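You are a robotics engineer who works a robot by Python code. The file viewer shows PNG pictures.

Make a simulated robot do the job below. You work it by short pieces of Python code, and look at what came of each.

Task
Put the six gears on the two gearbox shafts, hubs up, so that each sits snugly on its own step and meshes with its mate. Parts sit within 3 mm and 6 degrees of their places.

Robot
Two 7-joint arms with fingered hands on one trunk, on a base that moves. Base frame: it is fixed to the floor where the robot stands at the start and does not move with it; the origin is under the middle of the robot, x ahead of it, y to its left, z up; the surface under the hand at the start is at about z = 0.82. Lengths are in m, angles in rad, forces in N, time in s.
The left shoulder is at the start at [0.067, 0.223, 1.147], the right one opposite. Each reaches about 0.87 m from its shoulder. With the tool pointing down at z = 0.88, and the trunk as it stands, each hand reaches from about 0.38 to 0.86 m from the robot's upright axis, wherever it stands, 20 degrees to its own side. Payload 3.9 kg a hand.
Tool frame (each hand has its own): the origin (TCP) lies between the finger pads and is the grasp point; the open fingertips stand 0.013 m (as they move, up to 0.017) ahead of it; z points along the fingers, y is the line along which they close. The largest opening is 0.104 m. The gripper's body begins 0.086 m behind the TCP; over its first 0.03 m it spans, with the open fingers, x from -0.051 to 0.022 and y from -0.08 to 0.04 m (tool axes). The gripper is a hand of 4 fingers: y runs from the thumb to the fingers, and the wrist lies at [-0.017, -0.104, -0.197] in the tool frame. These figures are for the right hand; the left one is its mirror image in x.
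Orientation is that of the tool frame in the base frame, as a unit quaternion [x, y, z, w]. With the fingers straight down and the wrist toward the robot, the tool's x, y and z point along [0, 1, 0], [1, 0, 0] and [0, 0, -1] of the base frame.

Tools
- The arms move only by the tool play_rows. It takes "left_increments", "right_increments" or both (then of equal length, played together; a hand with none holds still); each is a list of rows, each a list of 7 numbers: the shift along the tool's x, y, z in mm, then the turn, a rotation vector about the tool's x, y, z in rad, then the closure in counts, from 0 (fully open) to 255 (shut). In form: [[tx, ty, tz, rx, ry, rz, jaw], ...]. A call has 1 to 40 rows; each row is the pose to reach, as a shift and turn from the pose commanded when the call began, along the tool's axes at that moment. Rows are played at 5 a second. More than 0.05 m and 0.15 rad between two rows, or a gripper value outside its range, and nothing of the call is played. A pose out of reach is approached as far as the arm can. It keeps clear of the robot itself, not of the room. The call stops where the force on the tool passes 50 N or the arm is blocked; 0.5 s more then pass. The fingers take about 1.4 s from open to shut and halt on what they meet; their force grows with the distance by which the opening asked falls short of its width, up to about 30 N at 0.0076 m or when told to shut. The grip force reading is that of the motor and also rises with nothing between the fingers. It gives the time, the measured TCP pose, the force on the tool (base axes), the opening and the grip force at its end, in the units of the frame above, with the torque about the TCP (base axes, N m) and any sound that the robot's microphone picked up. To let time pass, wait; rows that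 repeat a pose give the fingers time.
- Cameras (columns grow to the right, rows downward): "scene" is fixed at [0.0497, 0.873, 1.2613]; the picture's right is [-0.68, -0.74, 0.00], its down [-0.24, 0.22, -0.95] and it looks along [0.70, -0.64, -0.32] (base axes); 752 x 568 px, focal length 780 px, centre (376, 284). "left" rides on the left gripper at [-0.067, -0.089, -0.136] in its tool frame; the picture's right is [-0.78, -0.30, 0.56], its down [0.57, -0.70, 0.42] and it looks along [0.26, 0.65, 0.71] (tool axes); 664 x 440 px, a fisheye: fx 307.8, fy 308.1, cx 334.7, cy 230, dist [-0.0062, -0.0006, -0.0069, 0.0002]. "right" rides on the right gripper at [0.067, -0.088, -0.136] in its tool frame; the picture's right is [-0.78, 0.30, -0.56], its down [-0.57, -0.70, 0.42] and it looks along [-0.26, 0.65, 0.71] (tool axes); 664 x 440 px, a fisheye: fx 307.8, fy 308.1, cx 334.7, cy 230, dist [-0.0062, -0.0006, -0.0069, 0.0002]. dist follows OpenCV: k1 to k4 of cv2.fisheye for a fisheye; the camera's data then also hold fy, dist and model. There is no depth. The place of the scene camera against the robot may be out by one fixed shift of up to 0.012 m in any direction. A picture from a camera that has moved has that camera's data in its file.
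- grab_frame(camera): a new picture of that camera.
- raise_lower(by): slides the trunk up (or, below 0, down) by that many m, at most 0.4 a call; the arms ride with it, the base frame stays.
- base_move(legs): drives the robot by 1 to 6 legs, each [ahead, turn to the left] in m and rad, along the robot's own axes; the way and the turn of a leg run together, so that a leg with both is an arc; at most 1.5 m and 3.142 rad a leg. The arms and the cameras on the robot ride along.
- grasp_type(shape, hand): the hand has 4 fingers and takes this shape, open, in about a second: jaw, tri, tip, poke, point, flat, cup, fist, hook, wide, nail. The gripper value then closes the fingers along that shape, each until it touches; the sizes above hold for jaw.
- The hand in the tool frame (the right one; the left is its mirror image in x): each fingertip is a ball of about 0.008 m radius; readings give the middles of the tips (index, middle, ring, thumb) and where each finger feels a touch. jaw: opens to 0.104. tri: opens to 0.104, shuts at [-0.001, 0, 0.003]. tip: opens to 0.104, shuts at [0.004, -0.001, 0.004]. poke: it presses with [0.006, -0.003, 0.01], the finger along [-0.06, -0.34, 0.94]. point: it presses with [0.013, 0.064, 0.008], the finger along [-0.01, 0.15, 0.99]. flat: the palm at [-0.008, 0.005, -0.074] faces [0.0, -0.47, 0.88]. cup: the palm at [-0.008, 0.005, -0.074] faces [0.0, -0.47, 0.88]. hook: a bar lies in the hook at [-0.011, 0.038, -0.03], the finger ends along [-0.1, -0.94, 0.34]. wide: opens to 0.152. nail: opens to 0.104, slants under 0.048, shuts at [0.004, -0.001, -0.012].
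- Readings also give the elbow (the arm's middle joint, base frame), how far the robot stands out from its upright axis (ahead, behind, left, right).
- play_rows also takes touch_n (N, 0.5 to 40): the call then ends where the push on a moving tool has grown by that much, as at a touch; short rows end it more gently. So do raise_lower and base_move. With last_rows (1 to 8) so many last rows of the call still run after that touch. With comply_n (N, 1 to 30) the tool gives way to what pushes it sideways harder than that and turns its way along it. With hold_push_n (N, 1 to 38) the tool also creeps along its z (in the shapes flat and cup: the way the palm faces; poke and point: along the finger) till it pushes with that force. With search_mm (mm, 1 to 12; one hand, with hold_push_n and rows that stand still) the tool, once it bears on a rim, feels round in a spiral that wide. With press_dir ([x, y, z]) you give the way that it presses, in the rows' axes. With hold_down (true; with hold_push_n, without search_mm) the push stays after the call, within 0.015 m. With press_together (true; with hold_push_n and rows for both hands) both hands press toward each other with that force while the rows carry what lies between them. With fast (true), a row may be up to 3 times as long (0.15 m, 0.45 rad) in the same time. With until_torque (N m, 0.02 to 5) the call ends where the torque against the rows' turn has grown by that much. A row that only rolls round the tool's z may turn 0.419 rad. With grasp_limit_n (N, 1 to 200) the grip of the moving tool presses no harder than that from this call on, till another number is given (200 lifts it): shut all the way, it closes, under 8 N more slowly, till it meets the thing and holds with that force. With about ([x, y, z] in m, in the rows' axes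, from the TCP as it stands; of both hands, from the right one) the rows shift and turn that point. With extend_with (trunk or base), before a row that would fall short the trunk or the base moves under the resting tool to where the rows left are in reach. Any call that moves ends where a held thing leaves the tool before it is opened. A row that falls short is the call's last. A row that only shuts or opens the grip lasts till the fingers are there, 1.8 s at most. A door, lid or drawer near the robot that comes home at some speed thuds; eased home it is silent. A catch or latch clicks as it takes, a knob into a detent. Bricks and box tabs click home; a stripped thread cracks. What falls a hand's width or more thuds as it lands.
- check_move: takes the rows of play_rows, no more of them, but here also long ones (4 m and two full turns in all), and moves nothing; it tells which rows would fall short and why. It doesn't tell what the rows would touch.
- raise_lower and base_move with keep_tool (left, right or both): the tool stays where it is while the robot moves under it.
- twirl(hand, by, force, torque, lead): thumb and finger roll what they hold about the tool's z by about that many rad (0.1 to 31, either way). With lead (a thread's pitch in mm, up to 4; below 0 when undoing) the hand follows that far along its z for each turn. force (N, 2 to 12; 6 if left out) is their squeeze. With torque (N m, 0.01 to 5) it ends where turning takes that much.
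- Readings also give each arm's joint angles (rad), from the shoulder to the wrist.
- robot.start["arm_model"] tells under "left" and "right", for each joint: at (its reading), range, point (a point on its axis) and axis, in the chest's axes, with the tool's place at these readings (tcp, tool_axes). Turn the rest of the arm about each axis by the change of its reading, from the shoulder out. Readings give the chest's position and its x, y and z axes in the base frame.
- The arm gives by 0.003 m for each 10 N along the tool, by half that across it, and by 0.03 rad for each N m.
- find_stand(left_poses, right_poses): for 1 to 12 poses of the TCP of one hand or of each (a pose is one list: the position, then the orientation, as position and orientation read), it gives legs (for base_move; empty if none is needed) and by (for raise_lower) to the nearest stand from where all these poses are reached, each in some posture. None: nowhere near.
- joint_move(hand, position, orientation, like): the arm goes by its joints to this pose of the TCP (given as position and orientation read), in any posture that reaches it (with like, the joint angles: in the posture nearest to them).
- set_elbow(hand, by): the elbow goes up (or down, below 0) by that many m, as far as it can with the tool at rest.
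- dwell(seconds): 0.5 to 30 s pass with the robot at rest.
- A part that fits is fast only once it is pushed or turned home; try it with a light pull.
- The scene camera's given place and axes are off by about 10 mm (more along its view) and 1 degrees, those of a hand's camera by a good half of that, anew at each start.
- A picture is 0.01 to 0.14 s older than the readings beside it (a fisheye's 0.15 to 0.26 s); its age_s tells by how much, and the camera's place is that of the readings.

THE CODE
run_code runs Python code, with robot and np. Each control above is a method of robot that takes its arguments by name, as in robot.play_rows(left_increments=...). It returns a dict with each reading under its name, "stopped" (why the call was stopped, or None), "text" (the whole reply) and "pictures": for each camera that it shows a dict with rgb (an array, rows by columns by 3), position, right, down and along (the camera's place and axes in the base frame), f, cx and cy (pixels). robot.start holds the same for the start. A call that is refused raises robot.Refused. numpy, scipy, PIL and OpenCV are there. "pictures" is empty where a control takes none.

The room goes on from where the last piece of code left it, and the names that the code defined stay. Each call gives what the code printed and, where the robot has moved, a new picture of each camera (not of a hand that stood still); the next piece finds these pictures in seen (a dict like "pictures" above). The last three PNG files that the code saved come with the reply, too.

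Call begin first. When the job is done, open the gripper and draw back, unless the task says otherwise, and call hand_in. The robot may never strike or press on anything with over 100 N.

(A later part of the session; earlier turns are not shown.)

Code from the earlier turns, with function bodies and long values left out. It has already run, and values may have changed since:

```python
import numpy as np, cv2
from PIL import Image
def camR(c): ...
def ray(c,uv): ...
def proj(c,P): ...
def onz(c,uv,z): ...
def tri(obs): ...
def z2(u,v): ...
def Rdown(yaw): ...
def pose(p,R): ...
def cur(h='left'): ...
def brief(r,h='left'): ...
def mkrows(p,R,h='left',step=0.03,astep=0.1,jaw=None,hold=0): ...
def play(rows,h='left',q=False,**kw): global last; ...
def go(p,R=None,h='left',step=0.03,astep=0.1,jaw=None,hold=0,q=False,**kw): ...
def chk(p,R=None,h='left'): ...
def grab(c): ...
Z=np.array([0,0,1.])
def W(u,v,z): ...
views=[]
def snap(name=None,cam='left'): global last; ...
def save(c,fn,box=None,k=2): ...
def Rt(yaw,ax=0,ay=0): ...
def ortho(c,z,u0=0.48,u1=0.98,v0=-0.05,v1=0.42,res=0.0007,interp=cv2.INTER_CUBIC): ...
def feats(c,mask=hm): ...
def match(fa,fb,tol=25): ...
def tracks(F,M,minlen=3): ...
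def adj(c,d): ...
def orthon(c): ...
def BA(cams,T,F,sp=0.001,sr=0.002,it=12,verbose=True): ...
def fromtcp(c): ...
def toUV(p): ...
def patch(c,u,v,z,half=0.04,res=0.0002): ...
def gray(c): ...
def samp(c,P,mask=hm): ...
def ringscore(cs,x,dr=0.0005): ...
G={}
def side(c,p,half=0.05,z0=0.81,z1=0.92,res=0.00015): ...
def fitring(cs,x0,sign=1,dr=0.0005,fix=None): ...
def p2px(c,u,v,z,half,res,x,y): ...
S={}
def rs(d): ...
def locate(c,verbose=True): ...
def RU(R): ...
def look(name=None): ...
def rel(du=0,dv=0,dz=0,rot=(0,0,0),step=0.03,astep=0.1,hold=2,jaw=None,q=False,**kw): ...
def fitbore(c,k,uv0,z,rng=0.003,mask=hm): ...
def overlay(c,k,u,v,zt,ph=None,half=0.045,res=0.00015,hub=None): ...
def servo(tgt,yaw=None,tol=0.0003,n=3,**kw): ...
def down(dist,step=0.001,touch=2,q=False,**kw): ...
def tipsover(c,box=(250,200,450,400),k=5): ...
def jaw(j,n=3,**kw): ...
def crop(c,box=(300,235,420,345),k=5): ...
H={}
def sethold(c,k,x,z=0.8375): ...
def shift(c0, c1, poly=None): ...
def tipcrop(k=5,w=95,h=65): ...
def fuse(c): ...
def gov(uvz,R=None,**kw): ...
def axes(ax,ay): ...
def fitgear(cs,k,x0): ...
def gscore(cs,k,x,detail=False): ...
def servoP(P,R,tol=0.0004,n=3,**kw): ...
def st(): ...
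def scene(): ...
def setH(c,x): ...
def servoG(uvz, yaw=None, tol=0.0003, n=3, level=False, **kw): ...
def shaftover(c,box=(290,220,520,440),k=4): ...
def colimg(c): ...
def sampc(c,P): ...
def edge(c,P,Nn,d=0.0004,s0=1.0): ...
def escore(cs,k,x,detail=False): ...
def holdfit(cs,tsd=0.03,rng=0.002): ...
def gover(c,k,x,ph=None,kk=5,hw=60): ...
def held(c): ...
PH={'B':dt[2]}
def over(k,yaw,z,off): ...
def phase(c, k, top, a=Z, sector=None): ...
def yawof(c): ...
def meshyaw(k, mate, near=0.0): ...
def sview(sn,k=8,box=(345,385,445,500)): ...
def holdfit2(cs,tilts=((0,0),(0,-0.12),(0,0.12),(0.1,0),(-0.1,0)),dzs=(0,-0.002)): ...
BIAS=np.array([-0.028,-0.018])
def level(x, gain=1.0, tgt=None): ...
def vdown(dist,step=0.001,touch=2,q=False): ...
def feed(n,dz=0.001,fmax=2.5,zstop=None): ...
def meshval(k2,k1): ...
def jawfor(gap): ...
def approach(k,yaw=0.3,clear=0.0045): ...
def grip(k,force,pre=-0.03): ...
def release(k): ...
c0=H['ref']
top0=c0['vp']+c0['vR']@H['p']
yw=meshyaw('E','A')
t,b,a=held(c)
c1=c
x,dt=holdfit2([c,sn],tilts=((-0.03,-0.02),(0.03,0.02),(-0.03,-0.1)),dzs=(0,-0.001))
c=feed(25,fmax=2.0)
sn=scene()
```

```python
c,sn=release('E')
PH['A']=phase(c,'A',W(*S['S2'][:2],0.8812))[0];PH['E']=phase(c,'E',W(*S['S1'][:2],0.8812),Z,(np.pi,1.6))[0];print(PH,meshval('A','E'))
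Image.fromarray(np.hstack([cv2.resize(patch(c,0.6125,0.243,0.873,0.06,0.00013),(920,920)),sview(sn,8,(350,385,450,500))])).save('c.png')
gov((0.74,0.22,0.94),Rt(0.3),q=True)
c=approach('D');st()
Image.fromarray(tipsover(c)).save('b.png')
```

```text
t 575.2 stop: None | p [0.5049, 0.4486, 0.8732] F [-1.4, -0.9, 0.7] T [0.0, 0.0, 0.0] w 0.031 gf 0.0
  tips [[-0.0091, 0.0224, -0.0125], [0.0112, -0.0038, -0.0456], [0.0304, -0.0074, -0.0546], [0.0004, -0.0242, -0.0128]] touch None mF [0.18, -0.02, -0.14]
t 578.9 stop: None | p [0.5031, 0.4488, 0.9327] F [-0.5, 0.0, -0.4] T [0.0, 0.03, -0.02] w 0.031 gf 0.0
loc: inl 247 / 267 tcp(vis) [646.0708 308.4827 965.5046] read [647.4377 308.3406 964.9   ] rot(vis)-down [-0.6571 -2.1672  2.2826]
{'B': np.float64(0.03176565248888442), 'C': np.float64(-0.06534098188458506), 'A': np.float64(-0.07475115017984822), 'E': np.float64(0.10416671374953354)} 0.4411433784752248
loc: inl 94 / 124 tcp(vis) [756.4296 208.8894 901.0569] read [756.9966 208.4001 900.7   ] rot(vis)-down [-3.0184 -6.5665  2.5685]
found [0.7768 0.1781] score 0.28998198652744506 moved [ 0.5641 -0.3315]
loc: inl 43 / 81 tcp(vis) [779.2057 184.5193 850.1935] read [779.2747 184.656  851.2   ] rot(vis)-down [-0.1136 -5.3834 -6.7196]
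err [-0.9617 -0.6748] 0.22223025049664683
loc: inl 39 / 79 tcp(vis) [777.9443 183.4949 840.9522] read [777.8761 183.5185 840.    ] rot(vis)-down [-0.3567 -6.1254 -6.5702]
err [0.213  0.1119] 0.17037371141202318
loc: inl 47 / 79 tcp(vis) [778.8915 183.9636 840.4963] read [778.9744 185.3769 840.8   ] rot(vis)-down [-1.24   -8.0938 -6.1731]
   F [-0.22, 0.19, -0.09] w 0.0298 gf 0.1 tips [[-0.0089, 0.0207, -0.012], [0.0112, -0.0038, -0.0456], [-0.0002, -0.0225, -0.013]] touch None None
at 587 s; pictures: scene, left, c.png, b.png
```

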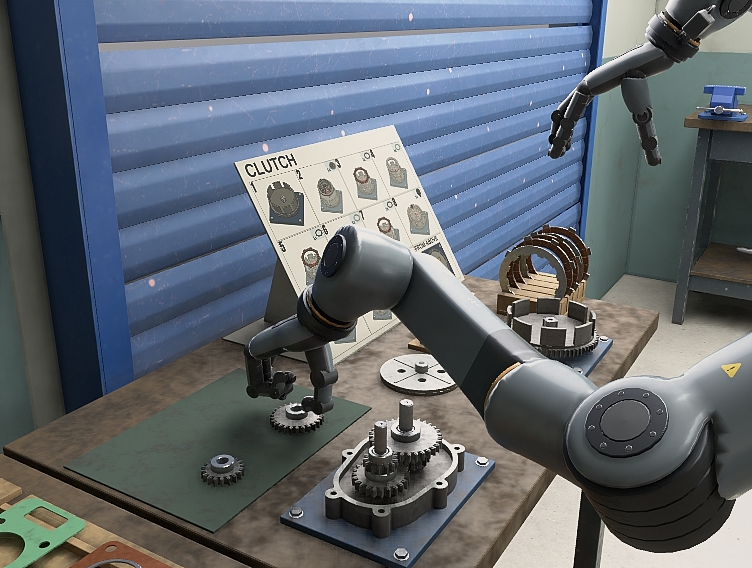

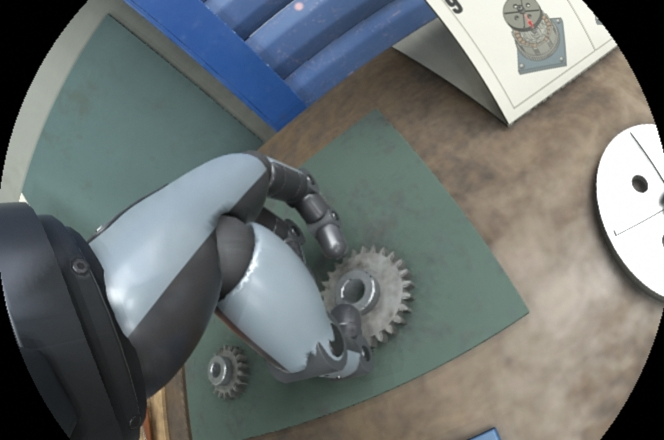

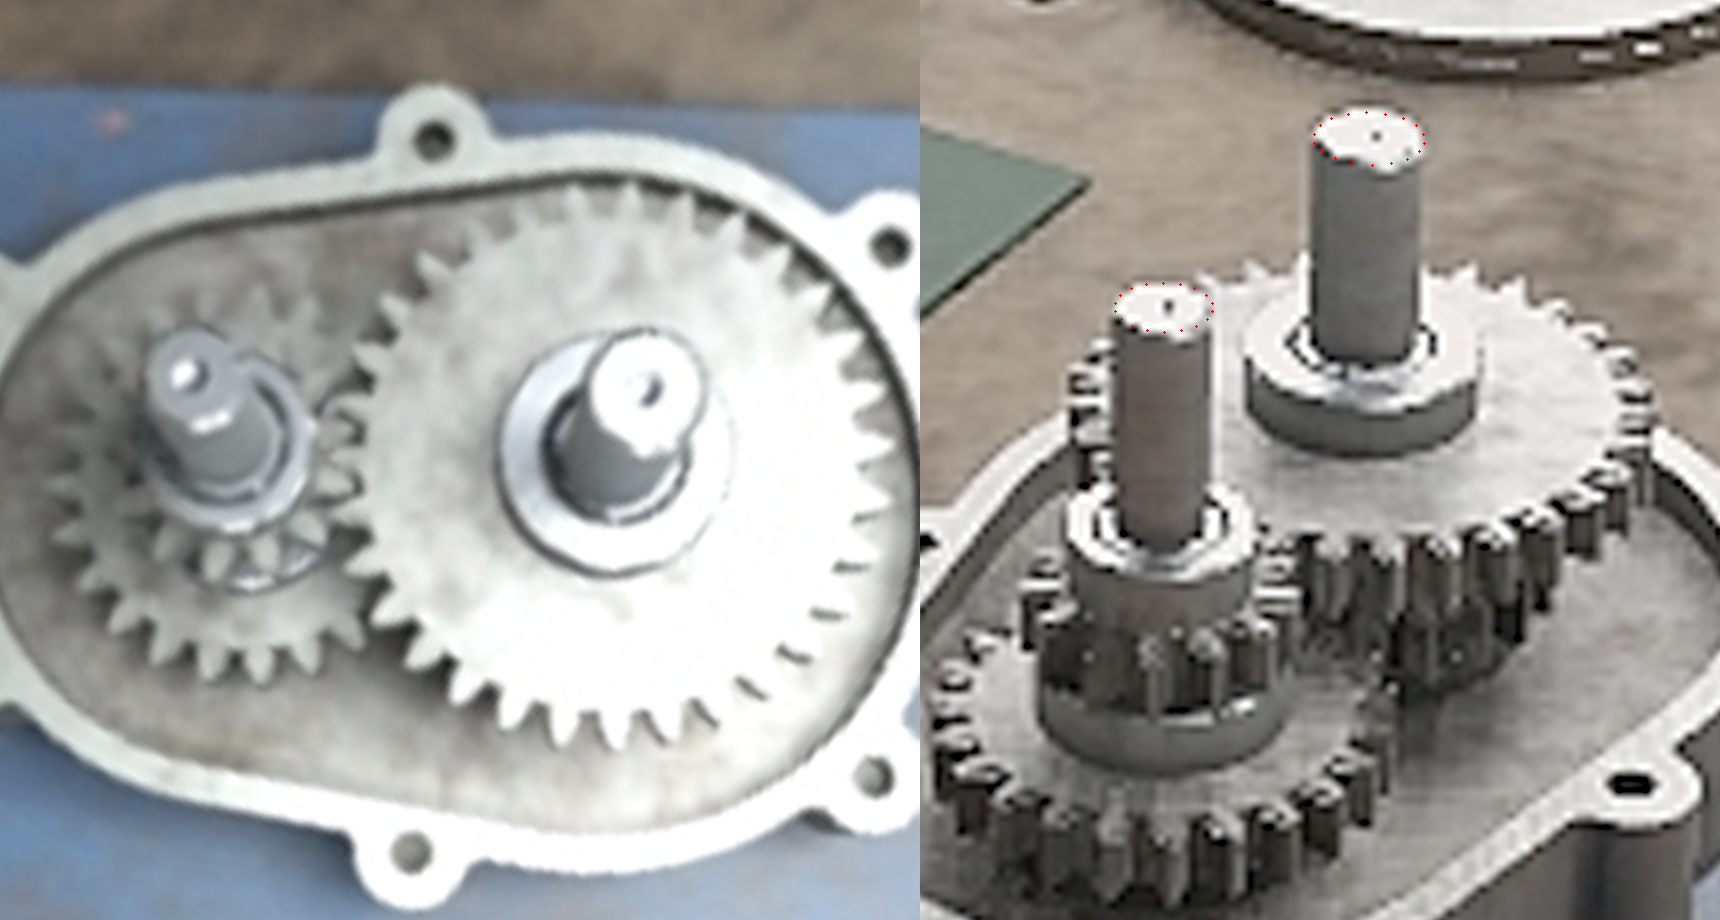

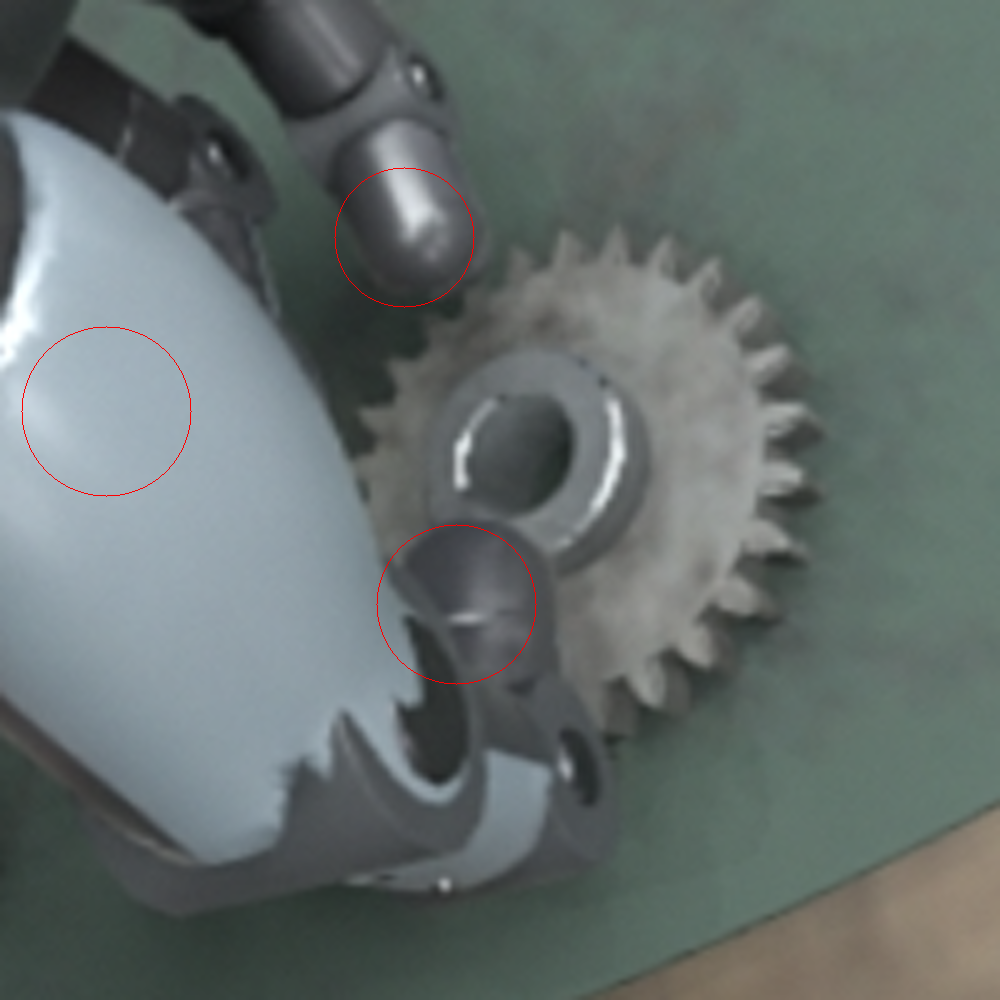

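```python
c=grip('D',18,pre=-0.02)
```

```text
t 592.6 stop: stopped in row 17 (left hand): the force on the tool changed by as much as was asked; the commanded pose now lies on the row's line, as far along as the tool got | p [0.6897, 0.4068, 0.8274] F [-0.6, 0.2, 1.5] T [-0.02, 0.01, 0.01] w 0.0295 gf 0.1
loc: inl 32 / 57 tcp(vis) [778.9706 184.327  827.3918] read [779.1132 184.8106 827.4   ] rot(vis)-down [  0.6719 -20.5888  -7.2092]
   F None w 0.0295 gf 0.1 tips [[-0.0089, 0.0207, -0.012], [0.0112, -0.0038, -0.0456], [-0.001, -0.0237, -0.0131]] touch [None, None, None, [-0.0036, -0.0183, -0.0068]] stopped in row 17 (left hand): the force on the tool changed by as much as was asked; the commanded pose now lies on the row's line, as far along as the tool got
t 594.5 stop: None | p [0.6906, 0.4063, 0.8275] F [-2.2, 0.5, 1.0] T [-0.01, -0.02, 0.05] w 0.021 gf 4.7
  tips [[-0.0089, 0.0156, -0.012], [0.011, -0.0029, -0.0551], [0.0304, -0.0043, -0.0617], [0.0001, -0.0195, -0.0132]] touch [[-0.0078, 0.0108, -0.0105], None, None, [-0.0013, -0.0144, -0.0115]] mF [-0.85, -0.1, 0.73]
t 595.8 stop: None | p [0.691, 0.4062, 0.8279] F [0.4, -0.5, 1.5] T [0.01, 0.03, 0.03] w 0.0191 gf 18.1
  tips [[-0.0095, 0.0149, -0.0117], [0.0105, -0.0028, -0.0574], [0.0299, -0.0047, -0.0627], [0.0001, -0.0195, -0.0132]] touch [[-0.0071, 0.0103, -0.0092], None, None, [-0.0011, -0.0146, -0.011]] mF [-0.57, -0.23, 1.03]
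loc: inl 30 / 60 tcp(vis) [778.6979 184.0703 828.3956] read [780.1778 183.8532 827.9   ] rot(vis)-down [ -0.4252 -20.5756  -5.9609]
[0.7774 0.1781] 0.1315463413750686
in hand [-6.0022 -1.1141 -9.1271] [  -0.3638   20.5753 -999.7882]
   F [-0.07, -0.44, 0.85] w 0.0193 gf 18.3 tips [[-0.0095, 0.0149, -0.0117], [0.0105, -0.0028, -0.0574], [0.0014, -0.0197, -0.0123]] touch [[-0.0077, 0.0099, -0.0083], None, None, [-0.001, -0.0154, -0.0109]] None
    z 828.5 (array([0.02, 0.02]), np.float64(0.99))
   F [-0.34, -0.34, -1.02] w 0.0186 gf 17.8 tips [[-0.0097, 0.0155, -0.0107], [0.0105, -0.0028, -0.0574], [0.0014, -0.0197, -0.0123]] touch [[-0.0055, 0.0109, -0.0076], None, None, [-0.0003, -0.014, -0.0098]] None
    z 828.9 (array([0.08, 0.13]), np.float64(0.98))
   F [-0.05, 0.11, -1.62] w 0.0179 gf 17.4 tips [[-0.0097, 0.0155, -0.0107], [0.0105, -0.0028, -0.0574], [-0.0011, -0.0204, -0.0126]] touch [[-0.0072, 0.01, -0.0075], None, None, [-0.0016, -0.0149, -0.0094]] None
    z 829.6 (array([1.17, 0.33]), np.float64(0.95))
   F [-0.44, 0.13, -1.74] w 0.0178 gf 18.0 tips [[-0.0097, 0.0155, -0.0107], [0.0105, -0.0028, -0.0574], [-0.0005, -0.0195, -0.0113]] touch [[-0.0063, 0.0098, -0.0068], None, None, [-0.0014, -0.0155, -0.0094]] None
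    z 830.5 (array([1.76, 0.44]), np.float64(0.9))
   F [-0.23, -0.25, -1.01] w 0.0177 gf 18.1 tips [[-0.0097, 0.0155, -0.0107], [0.0105, -0.0028, -0.0574], [-0.0005, -0.0195, -0.0113]] touch [[-0.0066, 0.0087, -0.006], None, None, [-0.0008, -0.0148, -0.0073]] None
    z 831.8 (array([2.52, 1.09]), np.float64(0.82))
   F [-0.25, -0.54, -1.59] w 0.0179 gf 18.4 tips [[-0.0097, 0.0155, -0.0107], [0.0105, -0.0028, -0.0574], [0.0002, -0.0199, -0.0127]] touch [[-0.0061, 0.0098, -0.0061], None, None, [-0.0005, -0.0147, -0.0071]] None
    z 832.1 (array([1.88, 1.44]), np.float64(0.81))
at 606 s; pictures: scene, left, a.png
```

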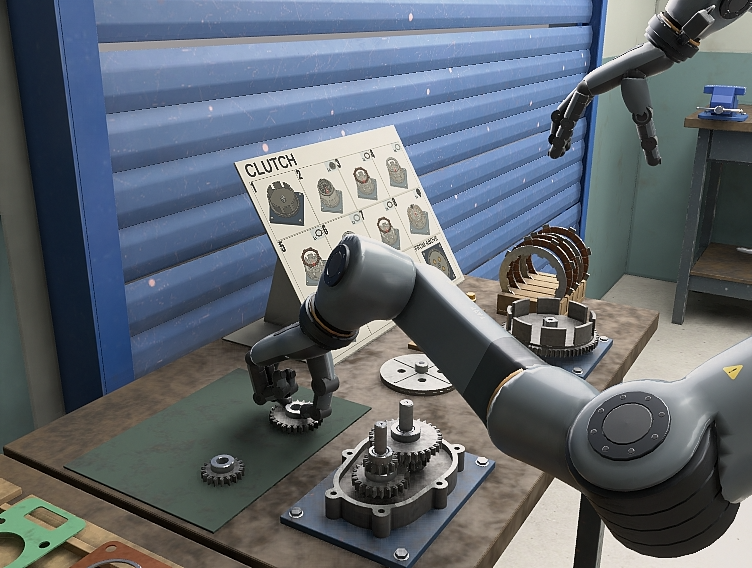

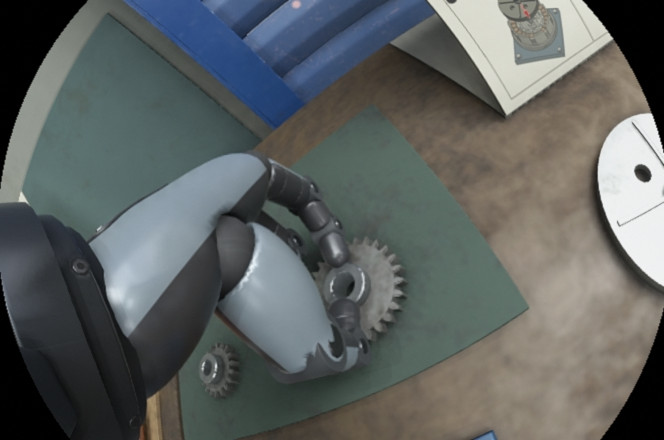

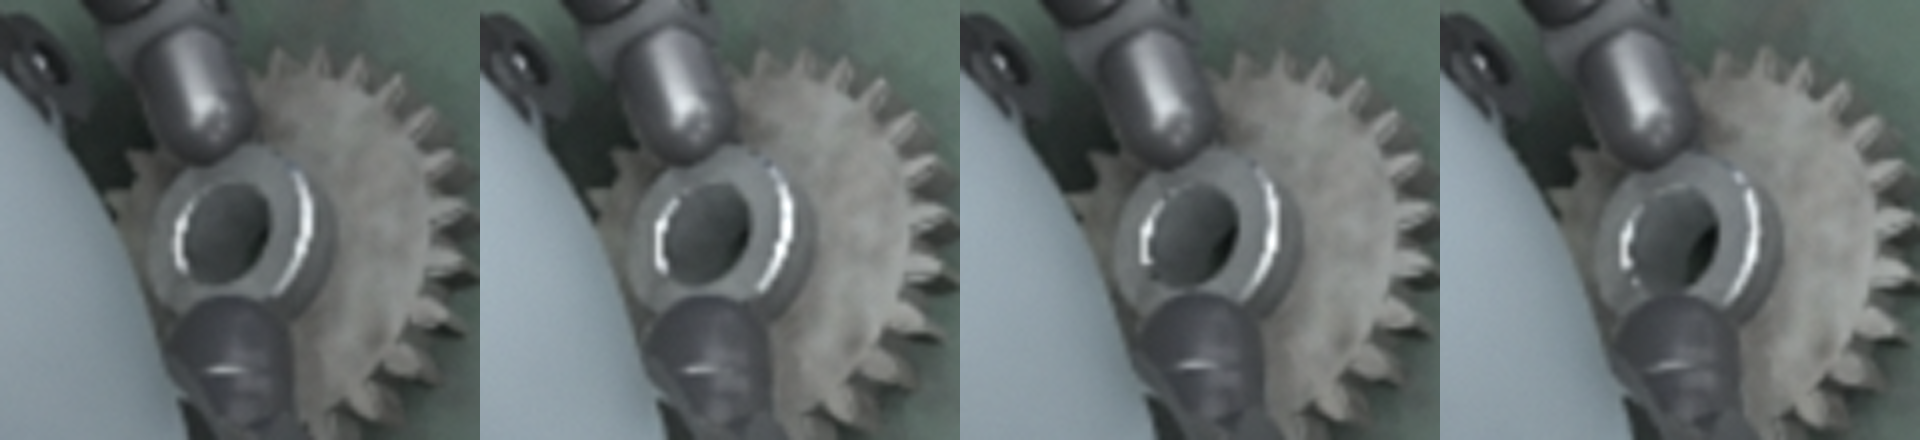

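```python
c1=c
rel(0,0,0.009,step=0.002,hold=5,q=True);st();c=look();print(shift(c1,c))
for i in range(3):
    c1=c
    rel(0.05,0.02,0,step=0.006,hold=0,q=True);rel(-0.05,-0.02,0,step=0.006,hold=5,q=True);st();c=look();print(shift(c1,c))
sn=scene();x,dt=holdfit2([c,sn],tilts=((-0.03,-0.02),(-0.03,-0.1),(-0.08,-0.1)),dzs=(-0.002,-0.0035));print(held(c))
Image.fromarray(np.hstack([gover(c,'D',x,dt[2],5,80),gover(sn,'D',x,dt[2],8,50)])).save('a.png')
```

```text
F [0.07, 0.3, -1.85] w 0.0178 gf 17.7 tips [[-0.0097, 0.0155, -0.0107], [0.0105, -0.0028, -0.0574], [0.0002, -0.0199, -0.0127]] touch [[-0.0052, 0.0095, -0.005], None, None, [0.0, -0.015, -0.006]] None
loc: inl 44 / 75 tcp(vis) [778.7926 184.1101 841.116 ] read [780.0912 184.9268 841.    ] rot(vis)-down [  1.1202 -20.7729  -7.1419]
(array([0.82, 0.41]), np.float64(0.73))
   F [-0.09, -0.15, -2.02] w 0.0178 gf 17.9 tips [[-0.0097, 0.0155, -0.0107], [0.0105, -0.0028, -0.0574], [0.0002, -0.0199, -0.0127]] touch [[-0.0053, 0.0097, -0.0046], None, None, [0.0, -0.0149, -0.0051]] None
loc: inl 44 / 69 tcp(vis) [778.4995 184.4125 841.4998] read [779.3771 184.3103 840.5   ] rot(vis)-down [  1.0961 -21.4192  -6.4707]
(array([0.05, 0.09]), np.float64(0.98))
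   F [-0.08, 0.13, -1.76] w 0.0177 gf 17.3 tips [[-0.0085, 0.0148, -0.0111], [0.0105, -0.0028, -0.0574], [-0.0012, -0.0202, -0.0116]] touch [[-0.0055, 0.0101, -0.0047], None, None, [-0.0011, -0.0148, -0.0048]] None
loc: inl 45 / 70 tcp(vis) [778.9912 184.2293 841.8878] read [780.0685 184.5151 841.4   ] rot(vis)-down [  0.3587 -19.3678  -7.3702]
(array([ 0.38, -0.22]), np.float64(0.96))
   F [-0.25, 0.11, -2.05] w 0.0172 gf 18.5 tips [[-0.0085, 0.0148, -0.0111], [0.0105, -0.0028, -0.0574], [-0.0012, -0.0202, -0.0116]] touch [[-0.0048, 0.0106, -0.0051], None, None, [-0.001, -0.0148, -0.0053]] None
loc: inl 47 / 77 tcp(vis) [778.5827 183.2288 842.6237] read [779.316 182.759 843.2  ] rot(vis)-down [  0.4953 -20.3883  -7.5248]
(array([-0.03, -0.03]), np.float64(0.98))
   1.875 [ 777.   177.8  848.7   11.4 -134.9]
   1.874 [ 777.   177.7  848.7   11.2 -135.7]
   1.865 [ 777.2  177.6  848.5   11.3 -135.6]
(array([0.7772, 0.1772, 0.8517]), array([0.7772, 0.1772, 0.8347]), array([ 0.0002, -0.0009,  1.    ]))
at 624 s; pictures: scene, left, a.png
```

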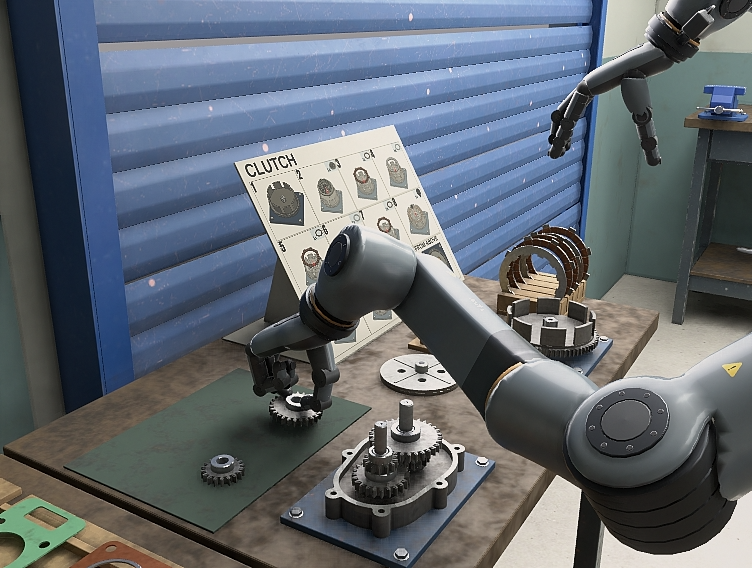

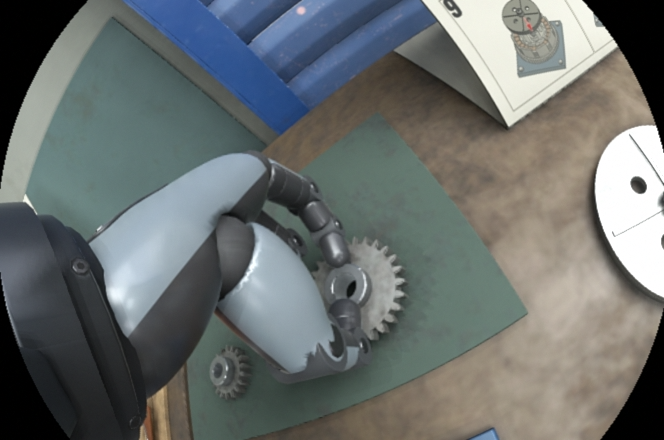

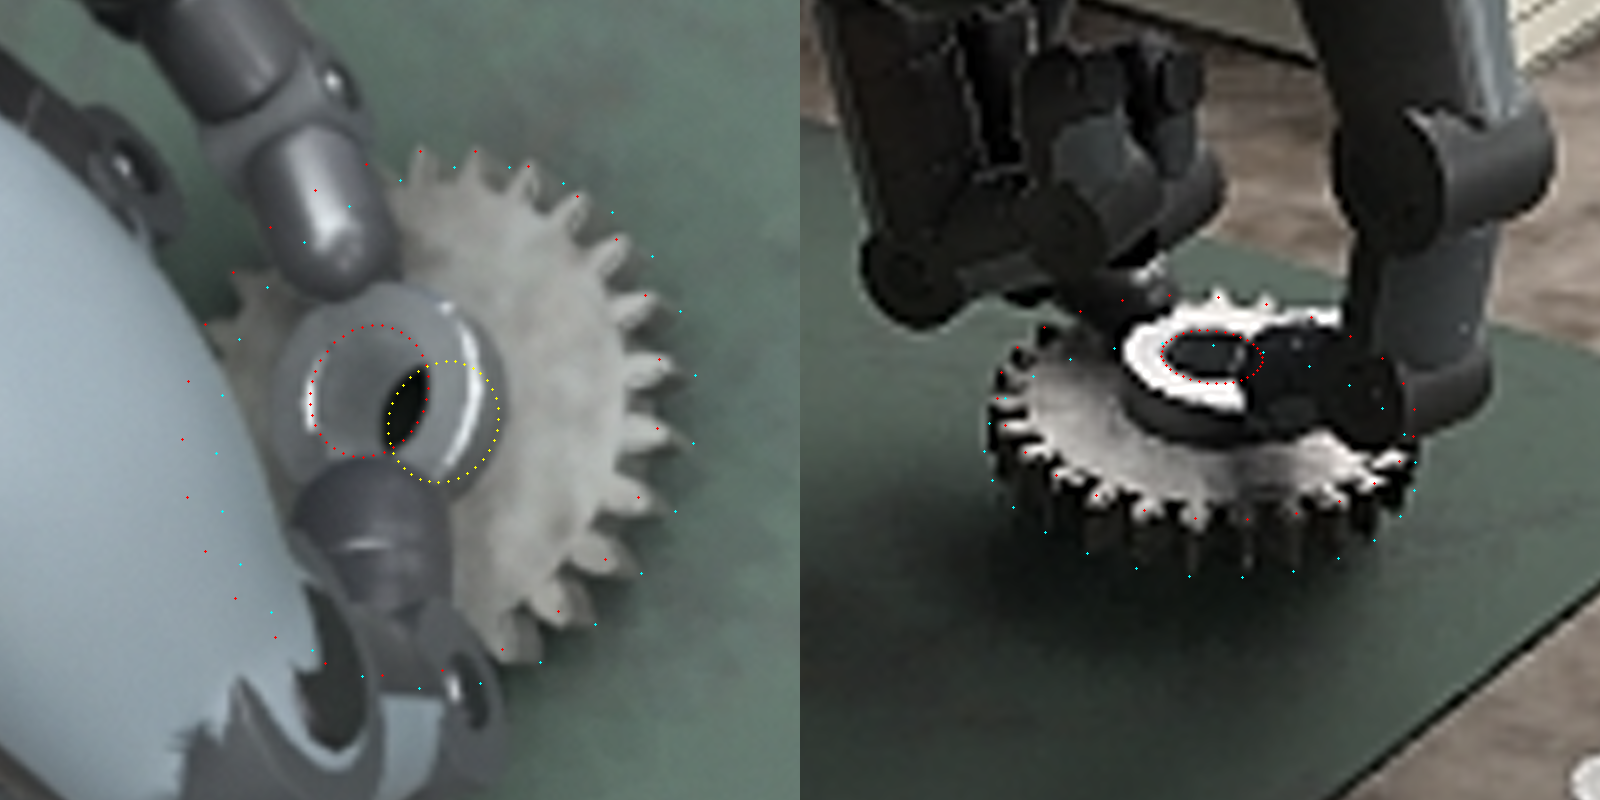

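```python
setH(c,np.r_[x[:3],x[3:]-BIAS]);c1=c
level(x,1.0);c=look();print(shift(c1,c))
rel(0,0,0.922-held(c)[1][2],step=0.006,hold=0,q=True)
t,b,a=held(c)
rel(S['S2'][0]-b[0],S['S2'][1]-b[1],0,step=0.006,hold=4,q=True);st();c=look();print(shift(c1,c),held(c))
sn=scene();x,dt=holdfit2([c,sn],tilts=((-0.03,-0.02),(0.01,0.02),(-0.07,-0.06)),dzs=(0,-0.001))
Image.fromarray(np.hstack([gover(c,'D',x,dt[2],5,80),gover(sn,'D',x,dt[2],8,50)])).save('a.png')
```

```text
in hand [-5.4733 -1.411  -6.0963] [ -39.6345  -96.0583 -994.5863]
   F [-0.19, -0.13, -1.82] w 0.0172 gf 17.5 tips [[-0.0085, 0.0148, -0.0111], [0.0105, -0.0028, -0.0574], [-0.0012, -0.0202, -0.0116]] touch [[-0.0054, 0.0095, -0.0047], None, None, [-0.0015, -0.0145, -0.0051]] None
loc: inl 56 / 82 tcp(vis) [779.424  184.1506 841.787 ] read [779.8823 182.8979 842.    ] rot(vis)-down [-35.1011  93.0647  -5.8075]
(array([-0.  ,  0.02]), np.float64(0.98))
   F [-0.27, -0.04, -2.11] w 0.0169 gf 18.2 tips [[-0.0085, 0.0148, -0.0111], [0.0105, -0.0028, -0.0574], [-0.0003, -0.0197, -0.0125]] touch [[-0.0048, 0.0113, -0.0049], None, None, [0.0007, -0.0149, -0.0055]] None
loc: inl 190 / 228 tcp(vis) [612.1452 228.6621 933.3505] read [612.5514 229.7397 933.7   ] rot(vis)-down [-38.8609 100.4062  -6.0522]
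(array([-0.58, -0.24]), np.float64(0.63)) (array([0.6113, 0.2234, 0.9398]), array([0.6113, 0.2234, 0.9228]), array([ 0.0041, -0.0006,  1.    ]))
   1.884 [611.4 223.5 939.1 -24.4  -5. ]
   1.884 [611.4 223.5 939.1 -23.8  -5.2]
   1.882 [611.4 223.5 939.1 -26.3  -2.9]
at 636 s; pictures: scene, left, a.png
```

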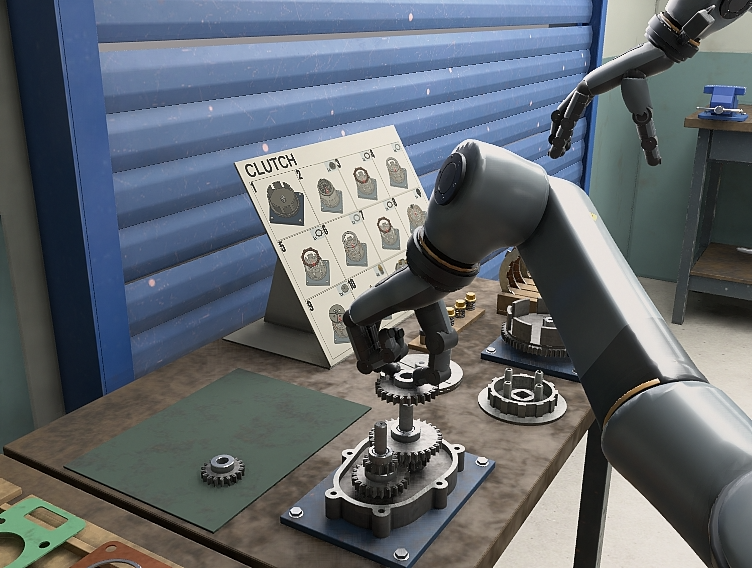

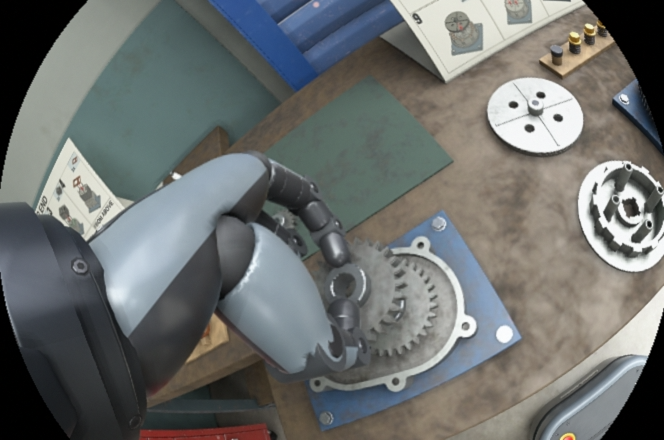

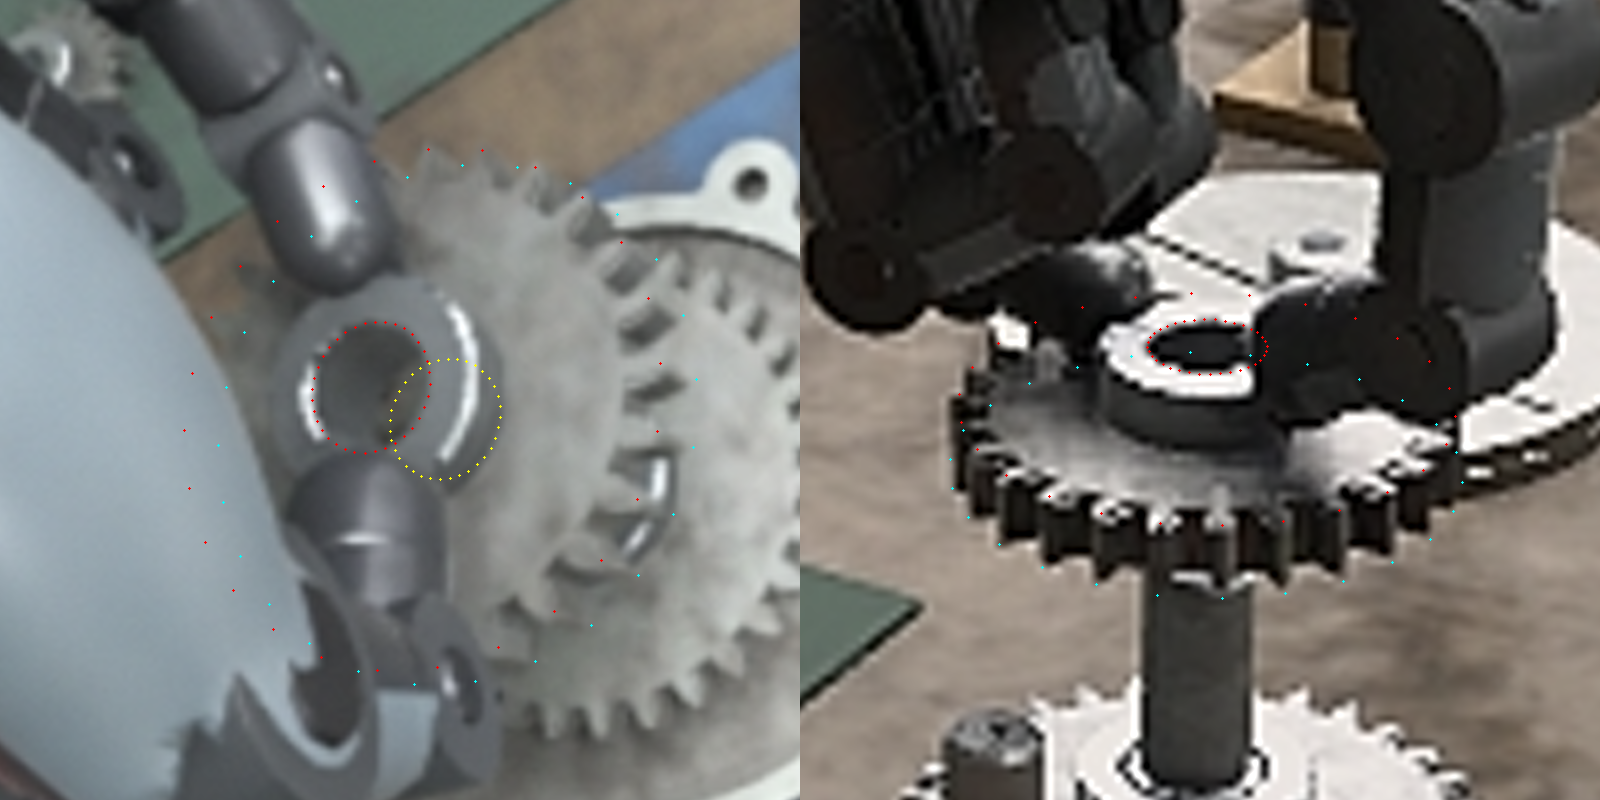

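```python
setH(c,np.r_[x[:3],x[3:]-BIAS-np.array([0,0.005])]);c1=c
c=servoG([0.6119,0.2231,0.9135],n=3,tol=0.00025);print(shift(c1,c));st()
c=feed(35,fmax=1.0);st();sn=scene()
Image.fromarray(np.hstack([shaftover(c,(290,210,520,440)),sview(sn,8,(355,375,455,490))])).save('a.png')
```

```text
in hand [-5.3645 -1.2712 -5.4329] [ -42.6504  -92.0843 -994.8374]
loc: inl 177 / 230 tcp(vis) [612.8793 228.2212 924.3267] read [613.1226 228.2022 923.2   ] rot(vis)-down [-38.4457  99.5622  -5.8434]
   gear bottom [612.0118 223.1458 913.0629] axis [  7.1773  -4.0197 999.9662]
(array([-0.02,  0.1 ]), np.float64(0.94))
   F [-0.08, -0.25, -1.97] w 0.0169 gf 17.2 tips [[-0.0085, 0.0148, -0.0111], [0.0105, -0.0028, -0.0574], [-0.0003, -0.0197, -0.0125]] touch [[-0.0052, 0.0108, -0.005], None, None, [0.0003, -0.0148, -0.0051]] None
F [ 0.   0.1 -1.8] bot [612.3 223.1 912.2] T [-0.04, 0.0, 0.0] w 0.0169 None
F [-0.1  0.  -2. ] bot [612.3 223.  910.9] T [0.03, 0.01, -0.01] w 0.0171 None
F [-0.2  0.1 -2.2] bot [611.6 222.5 910. ] T [-0.03, -0.02, -0.02] w 0.0171 None
F [ 0.3 -0.2 -1.8] bot [611.9 222.7 909. ] T [0.02, 0.03, -0.03] w 0.0171 None
F [-0.1  0.3 -1.4] bot [612.1 222.9 908.3] T [-0.04, -0.01, 0.02] w 0.0171 None
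F [-0.6  0.6 -1.4] bot [612.  223.  907.1] T [0.0, 0.03, -0.01] w 0.017 None
F [ 0.1  0.2 -2.2] bot [612.2 223.2 905.5] T [0.04, -0.01, 0.04] w 0.0171 None
F [ 0.   0.1 -1.9] bot [611.8 222.9 905. ] T [-0.01, -0.01, 0.02] w 0.0171 None
F [-0.   0.  -1.8] bot [612.2 223.  903.9] T [-0.01, 0.01, -0.01] w 0.0171 None
F [ 0.2  0.2 -2.1] bot [611.7 222.8 902.8] T [0.01, 0.01, -0.02] w 0.0171 None
F [-0.1  0.  -2. ] bot [612.  222.9 901.9] T [0.01, 0.04, -0.01] w 0.017 None
F [-0.3  0.4 -1.7] bot [612.1 223.  900.9] T [0.01, 0.02, 0.0] w 0.017 None
F [-0.5  0.1 -1.6] bot [612.3 223.1 900.1] T [-0.01, 0.0, 0.0] w 0.017 None
F [-0.1 -0.  -1.8] bot [612.3 222.9 898.9] T [-0.02, -0.01, -0.03] w 0.017 None
F [-0.6  0.1 -1.4] bot [612.4 223.1 898.2] T [0.01, -0.01, 0.05] w 0.017 None
F [-0.1  0.2 -1.9] bot [611.9 222.8 897.4] T [-0.04, 0.04, -0.03] w 0.017 None
F [ 0.5  0.4 -1.7] bot [612.1 222.9 896.3] T [0.01, 0.0, -0.03] w 0.0171 None
F [ 0.3  0.6 -2.1] bot [612.  223.2 894.8] T [0.02, 0.01, 0.03] w 0.0169 None
F [ 1.   1.3 -1.2] bot [611.7 223.3 893.9] T [0.0, 0.01, 0.01] w 0.0169 None
F [-0.   0.4 -1.8] bot [612.  223.2 893. ] T [0.03, -0.06, -0.01] w 0.0169 None
F [ 0.5  0.7 -1.9] bot [611.7 223.3 891.8] T [0.02, -0.01, -0.01] w 0.0169 None
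F [ 0.2  0.1 -2. ] bot [612.  223.2 890.9] T [0.04, 0.02, 0.0] w 0.0169 None
F [-0.1 -0.3 -1.5] bot [612.2 223.2 890.1] T [0.0, 0.01, -0.01] w 0.0169 None
F [-0.1  0.2 -2. ] bot [612.2 223.1 888.8] T [0.01, 0.01, -0.01] w 0.0169 None
F [-0.4 -0.1 -1.6] bot [612.3 223.1 888. ] T [0.04, 0.01, -0.01] w 0.0169 None
F [-0.   0.3 -1.6] bot [611.7 222.9 887. ] T [0.01, 0.01, 0.05] w 0.0169 None
F [ 0.1  0.1 -1.9] bot [612.1 222.8 885.7] T [0.02, 0.0, -0.02] w 0.0169 None
F [-0.2  0.  -1.6] bot [612.3 222.9 884.9] T [0.02, 0.03, -0.02] w 0.0169 None
F [ 0.3  1.  -2. ] bot [611.7 222.8 884. ] T [-0.01, 0.01, -0.05] w 0.0169 None
F [ 0.  -0.3 -1.7] bot [611.9 223.2 882.7] T [0.01, 0.01, -0.03] w 0.0169 None
F [ 0.1 -0.5 -1.7] bot [612.2 223.2 882. ] T [-0.01, -0.01, -0.01] w 0.0169 None
F [ 0.6  0.8 -1. ] bot [611.6 223.  881.3] T [-0.01, 0.03, 0.0] w 0.0169 None
F [0.1 0.6 0.2] bot [611.7 223.1 881.2] T [0.01, 0.02, 0.0] w 0.0173 None
F [-0.1  0.2  2.6] bot [611.7 223.1 881.3] T [0.0, 0.0, 0.0] w 0.0174 None
   F [-0.18, 0.15, 2.65] w 0.0174 gf 18.4 tips [[-0.0085, 0.0148, -0.0111], [0.0105, -0.0028, -0.0574], [-0.001, -0.02, -0.0126]] touch [[-0.004, 0.0094, -0.0057], None, None, [-0.0008, -0.0147, -0.0042]] None
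at 677 s; pictures: scene, left, a.png
```

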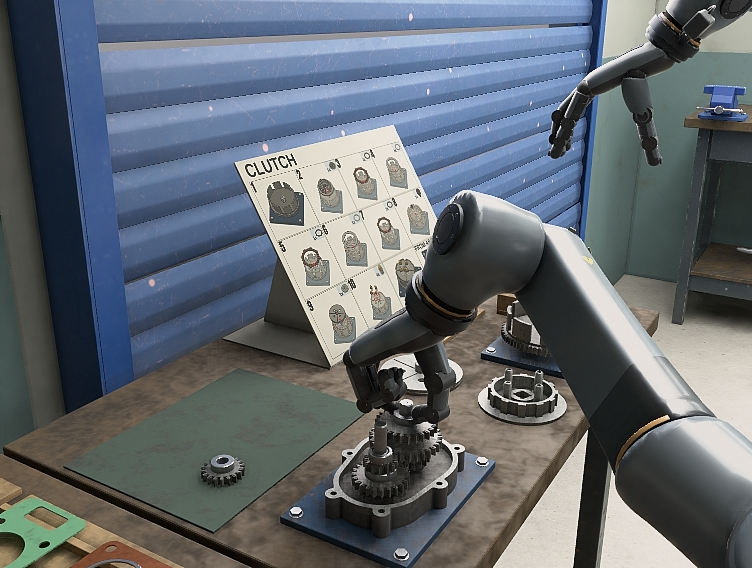

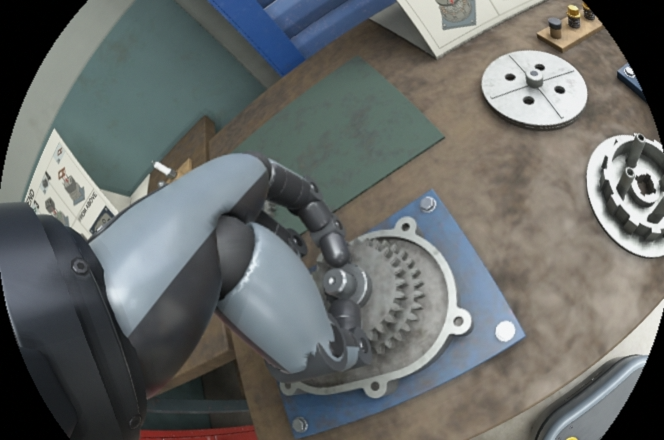

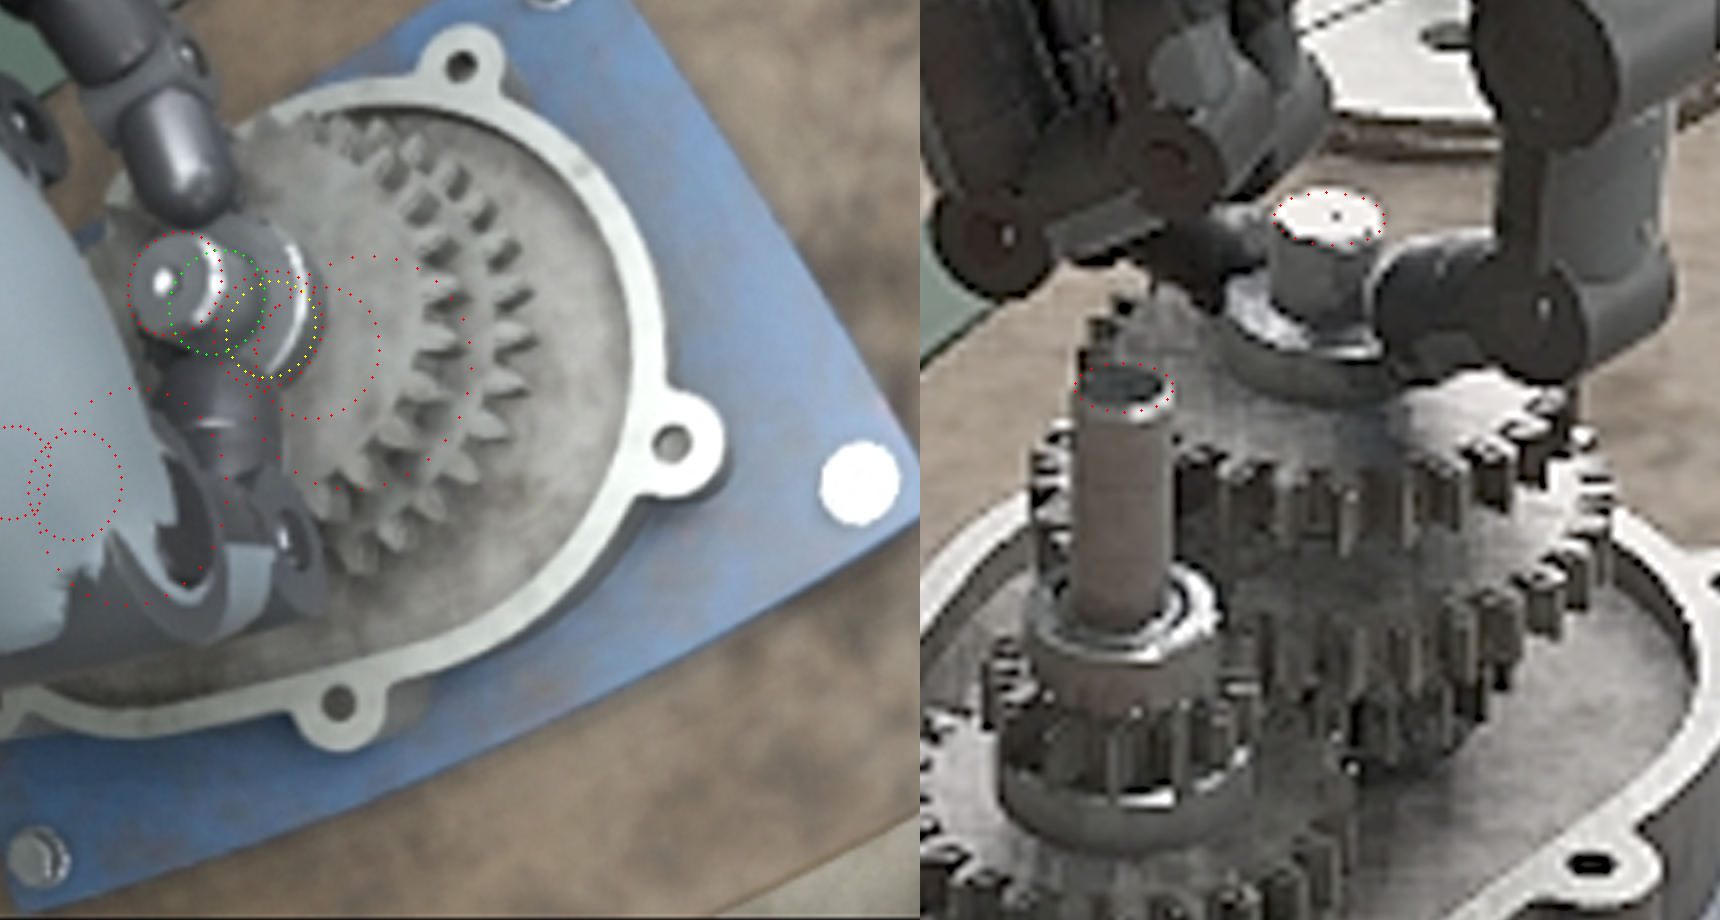

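```python
c,sn=release('D')
print(phase(c,'D',W(*S['S2'][:2],0.8985)),phase(c,'D',W(*S['S2'][:2],0.8985),Z,(1.54,0.6)));PH['D']=phase(c,'D',W(*S['S2'][:2],0.8985))[0]
x,dt=fitgear([c,sn],'D',[*S['S2'][:2],0.8985,0,0]);print(x*1000,dt)
Image.fromarray(np.hstack([cv2.resize(patch(c,0.6125,0.243,0.8905,0.06,0.00013),(920,920)),sview(sn,8,(350,385,450,500))])).save('c.png')
gov((0.74,0.33,0.94),Rt(0.3),q=True)
c=approach('F');st()
print('phase above',phase(locate(views[-4],False),'F',W(G['F'][0],G['F'][1],0.8375)),[phase(c,'F',W(G['F'][0],G['F'][1],0.8375),Z,sec) for sec in ((-1.5,1.0),(-1.7,0.8))])
Image.fromarray(tipsover(c)).save('b.png')
```

```text
t 679.0 stop: None | p [0.5176, 0.4004, 0.8919] F [0.5, 0.6, -0.4] T [-0.04, 0.01, 0.01] w 0.0333 gf 0.0
  tips [[-0.0087, 0.0232, -0.0117], [0.0108, -0.0042, -0.0452], [0.0308, -0.0068, -0.0542], [-0.0001, -0.0256, -0.0136]] touch None mF [0.07, 0.07, 0.74]
t 682.7 stop: None | p [0.5182, 0.4005, 0.951] F [-0.1, -0.3, -0.4] T [0.01, -0.01, 0.0] w 0.0333 gf 0.2
loc: inl 202 / 242 tcp(vis) [645.7428 310.2152 966.1179] read [644.3147 309.4114 966.4   ] rot(vis)-down [ 4.0595 -2.8647 -2.1665]
(np.float64(-0.04071863536927944), np.float64(0.14778806714219986)) (np.float64(-0.04264285626638932), np.float64(0.2551869655815527))
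[611.7424 223.0657 897.9271  -8.3453 -12.0574] (np.float64(0.35564101949978894), np.float64(0.3117631913167974), np.float64(-0.04458698814151053))
loc: inl 64 / 91 tcp(vis) [760.3149 335.8341 900.0771] read [760.1225 336.6023 900.8   ] rot(vis)-down [-0.1983 -3.1978 -4.3609]
found [0.7798 0.3073] score 0.24087692937980776 moved [0.0535 0.0592]
loc: inl 53 / 74 tcp(vis) [782.4442 312.1683 848.5366] read [782.7257 313.909  848.    ] rot(vis)-down [-1.1379 -1.755   3.9984]
err [-1.7115  0.9043] 0.15573245876199765
loc: inl 53 / 72 tcp(vis) [781.235  313.5023 840.5701] read [781.4316 313.786  841.    ] rot(vis)-down [-0.6396 -1.9607  4.3616]
err [-0.5379 -0.6321] 0.14088373617283986
loc: inl 56 / 73 tcp(vis) [780.3057 312.9763 840.4473] read [779.7257 313.6856 840.6   ] rot(vis)-down [ 0.9627 -1.4868  4.5299]
   F [-0.63, -0.02, -0.08] w 0.0283 gf 0.0 tips [[-0.0086, 0.0209, -0.0102], [0.0108, -0.0042, -0.0452], [0.0, -0.0231, -0.0125]] touch None None
phase above (np.float64(0.11528018719823661), np.float64(0.15145403338965163)) [(np.float64(0.13004203515478402), np.float64(0.11962711953748156)), (np.float64(0.1269514101373175), np.float64(0.132635058111634))]
at 691 s; pictures: scene, left, c.png, b.png
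```

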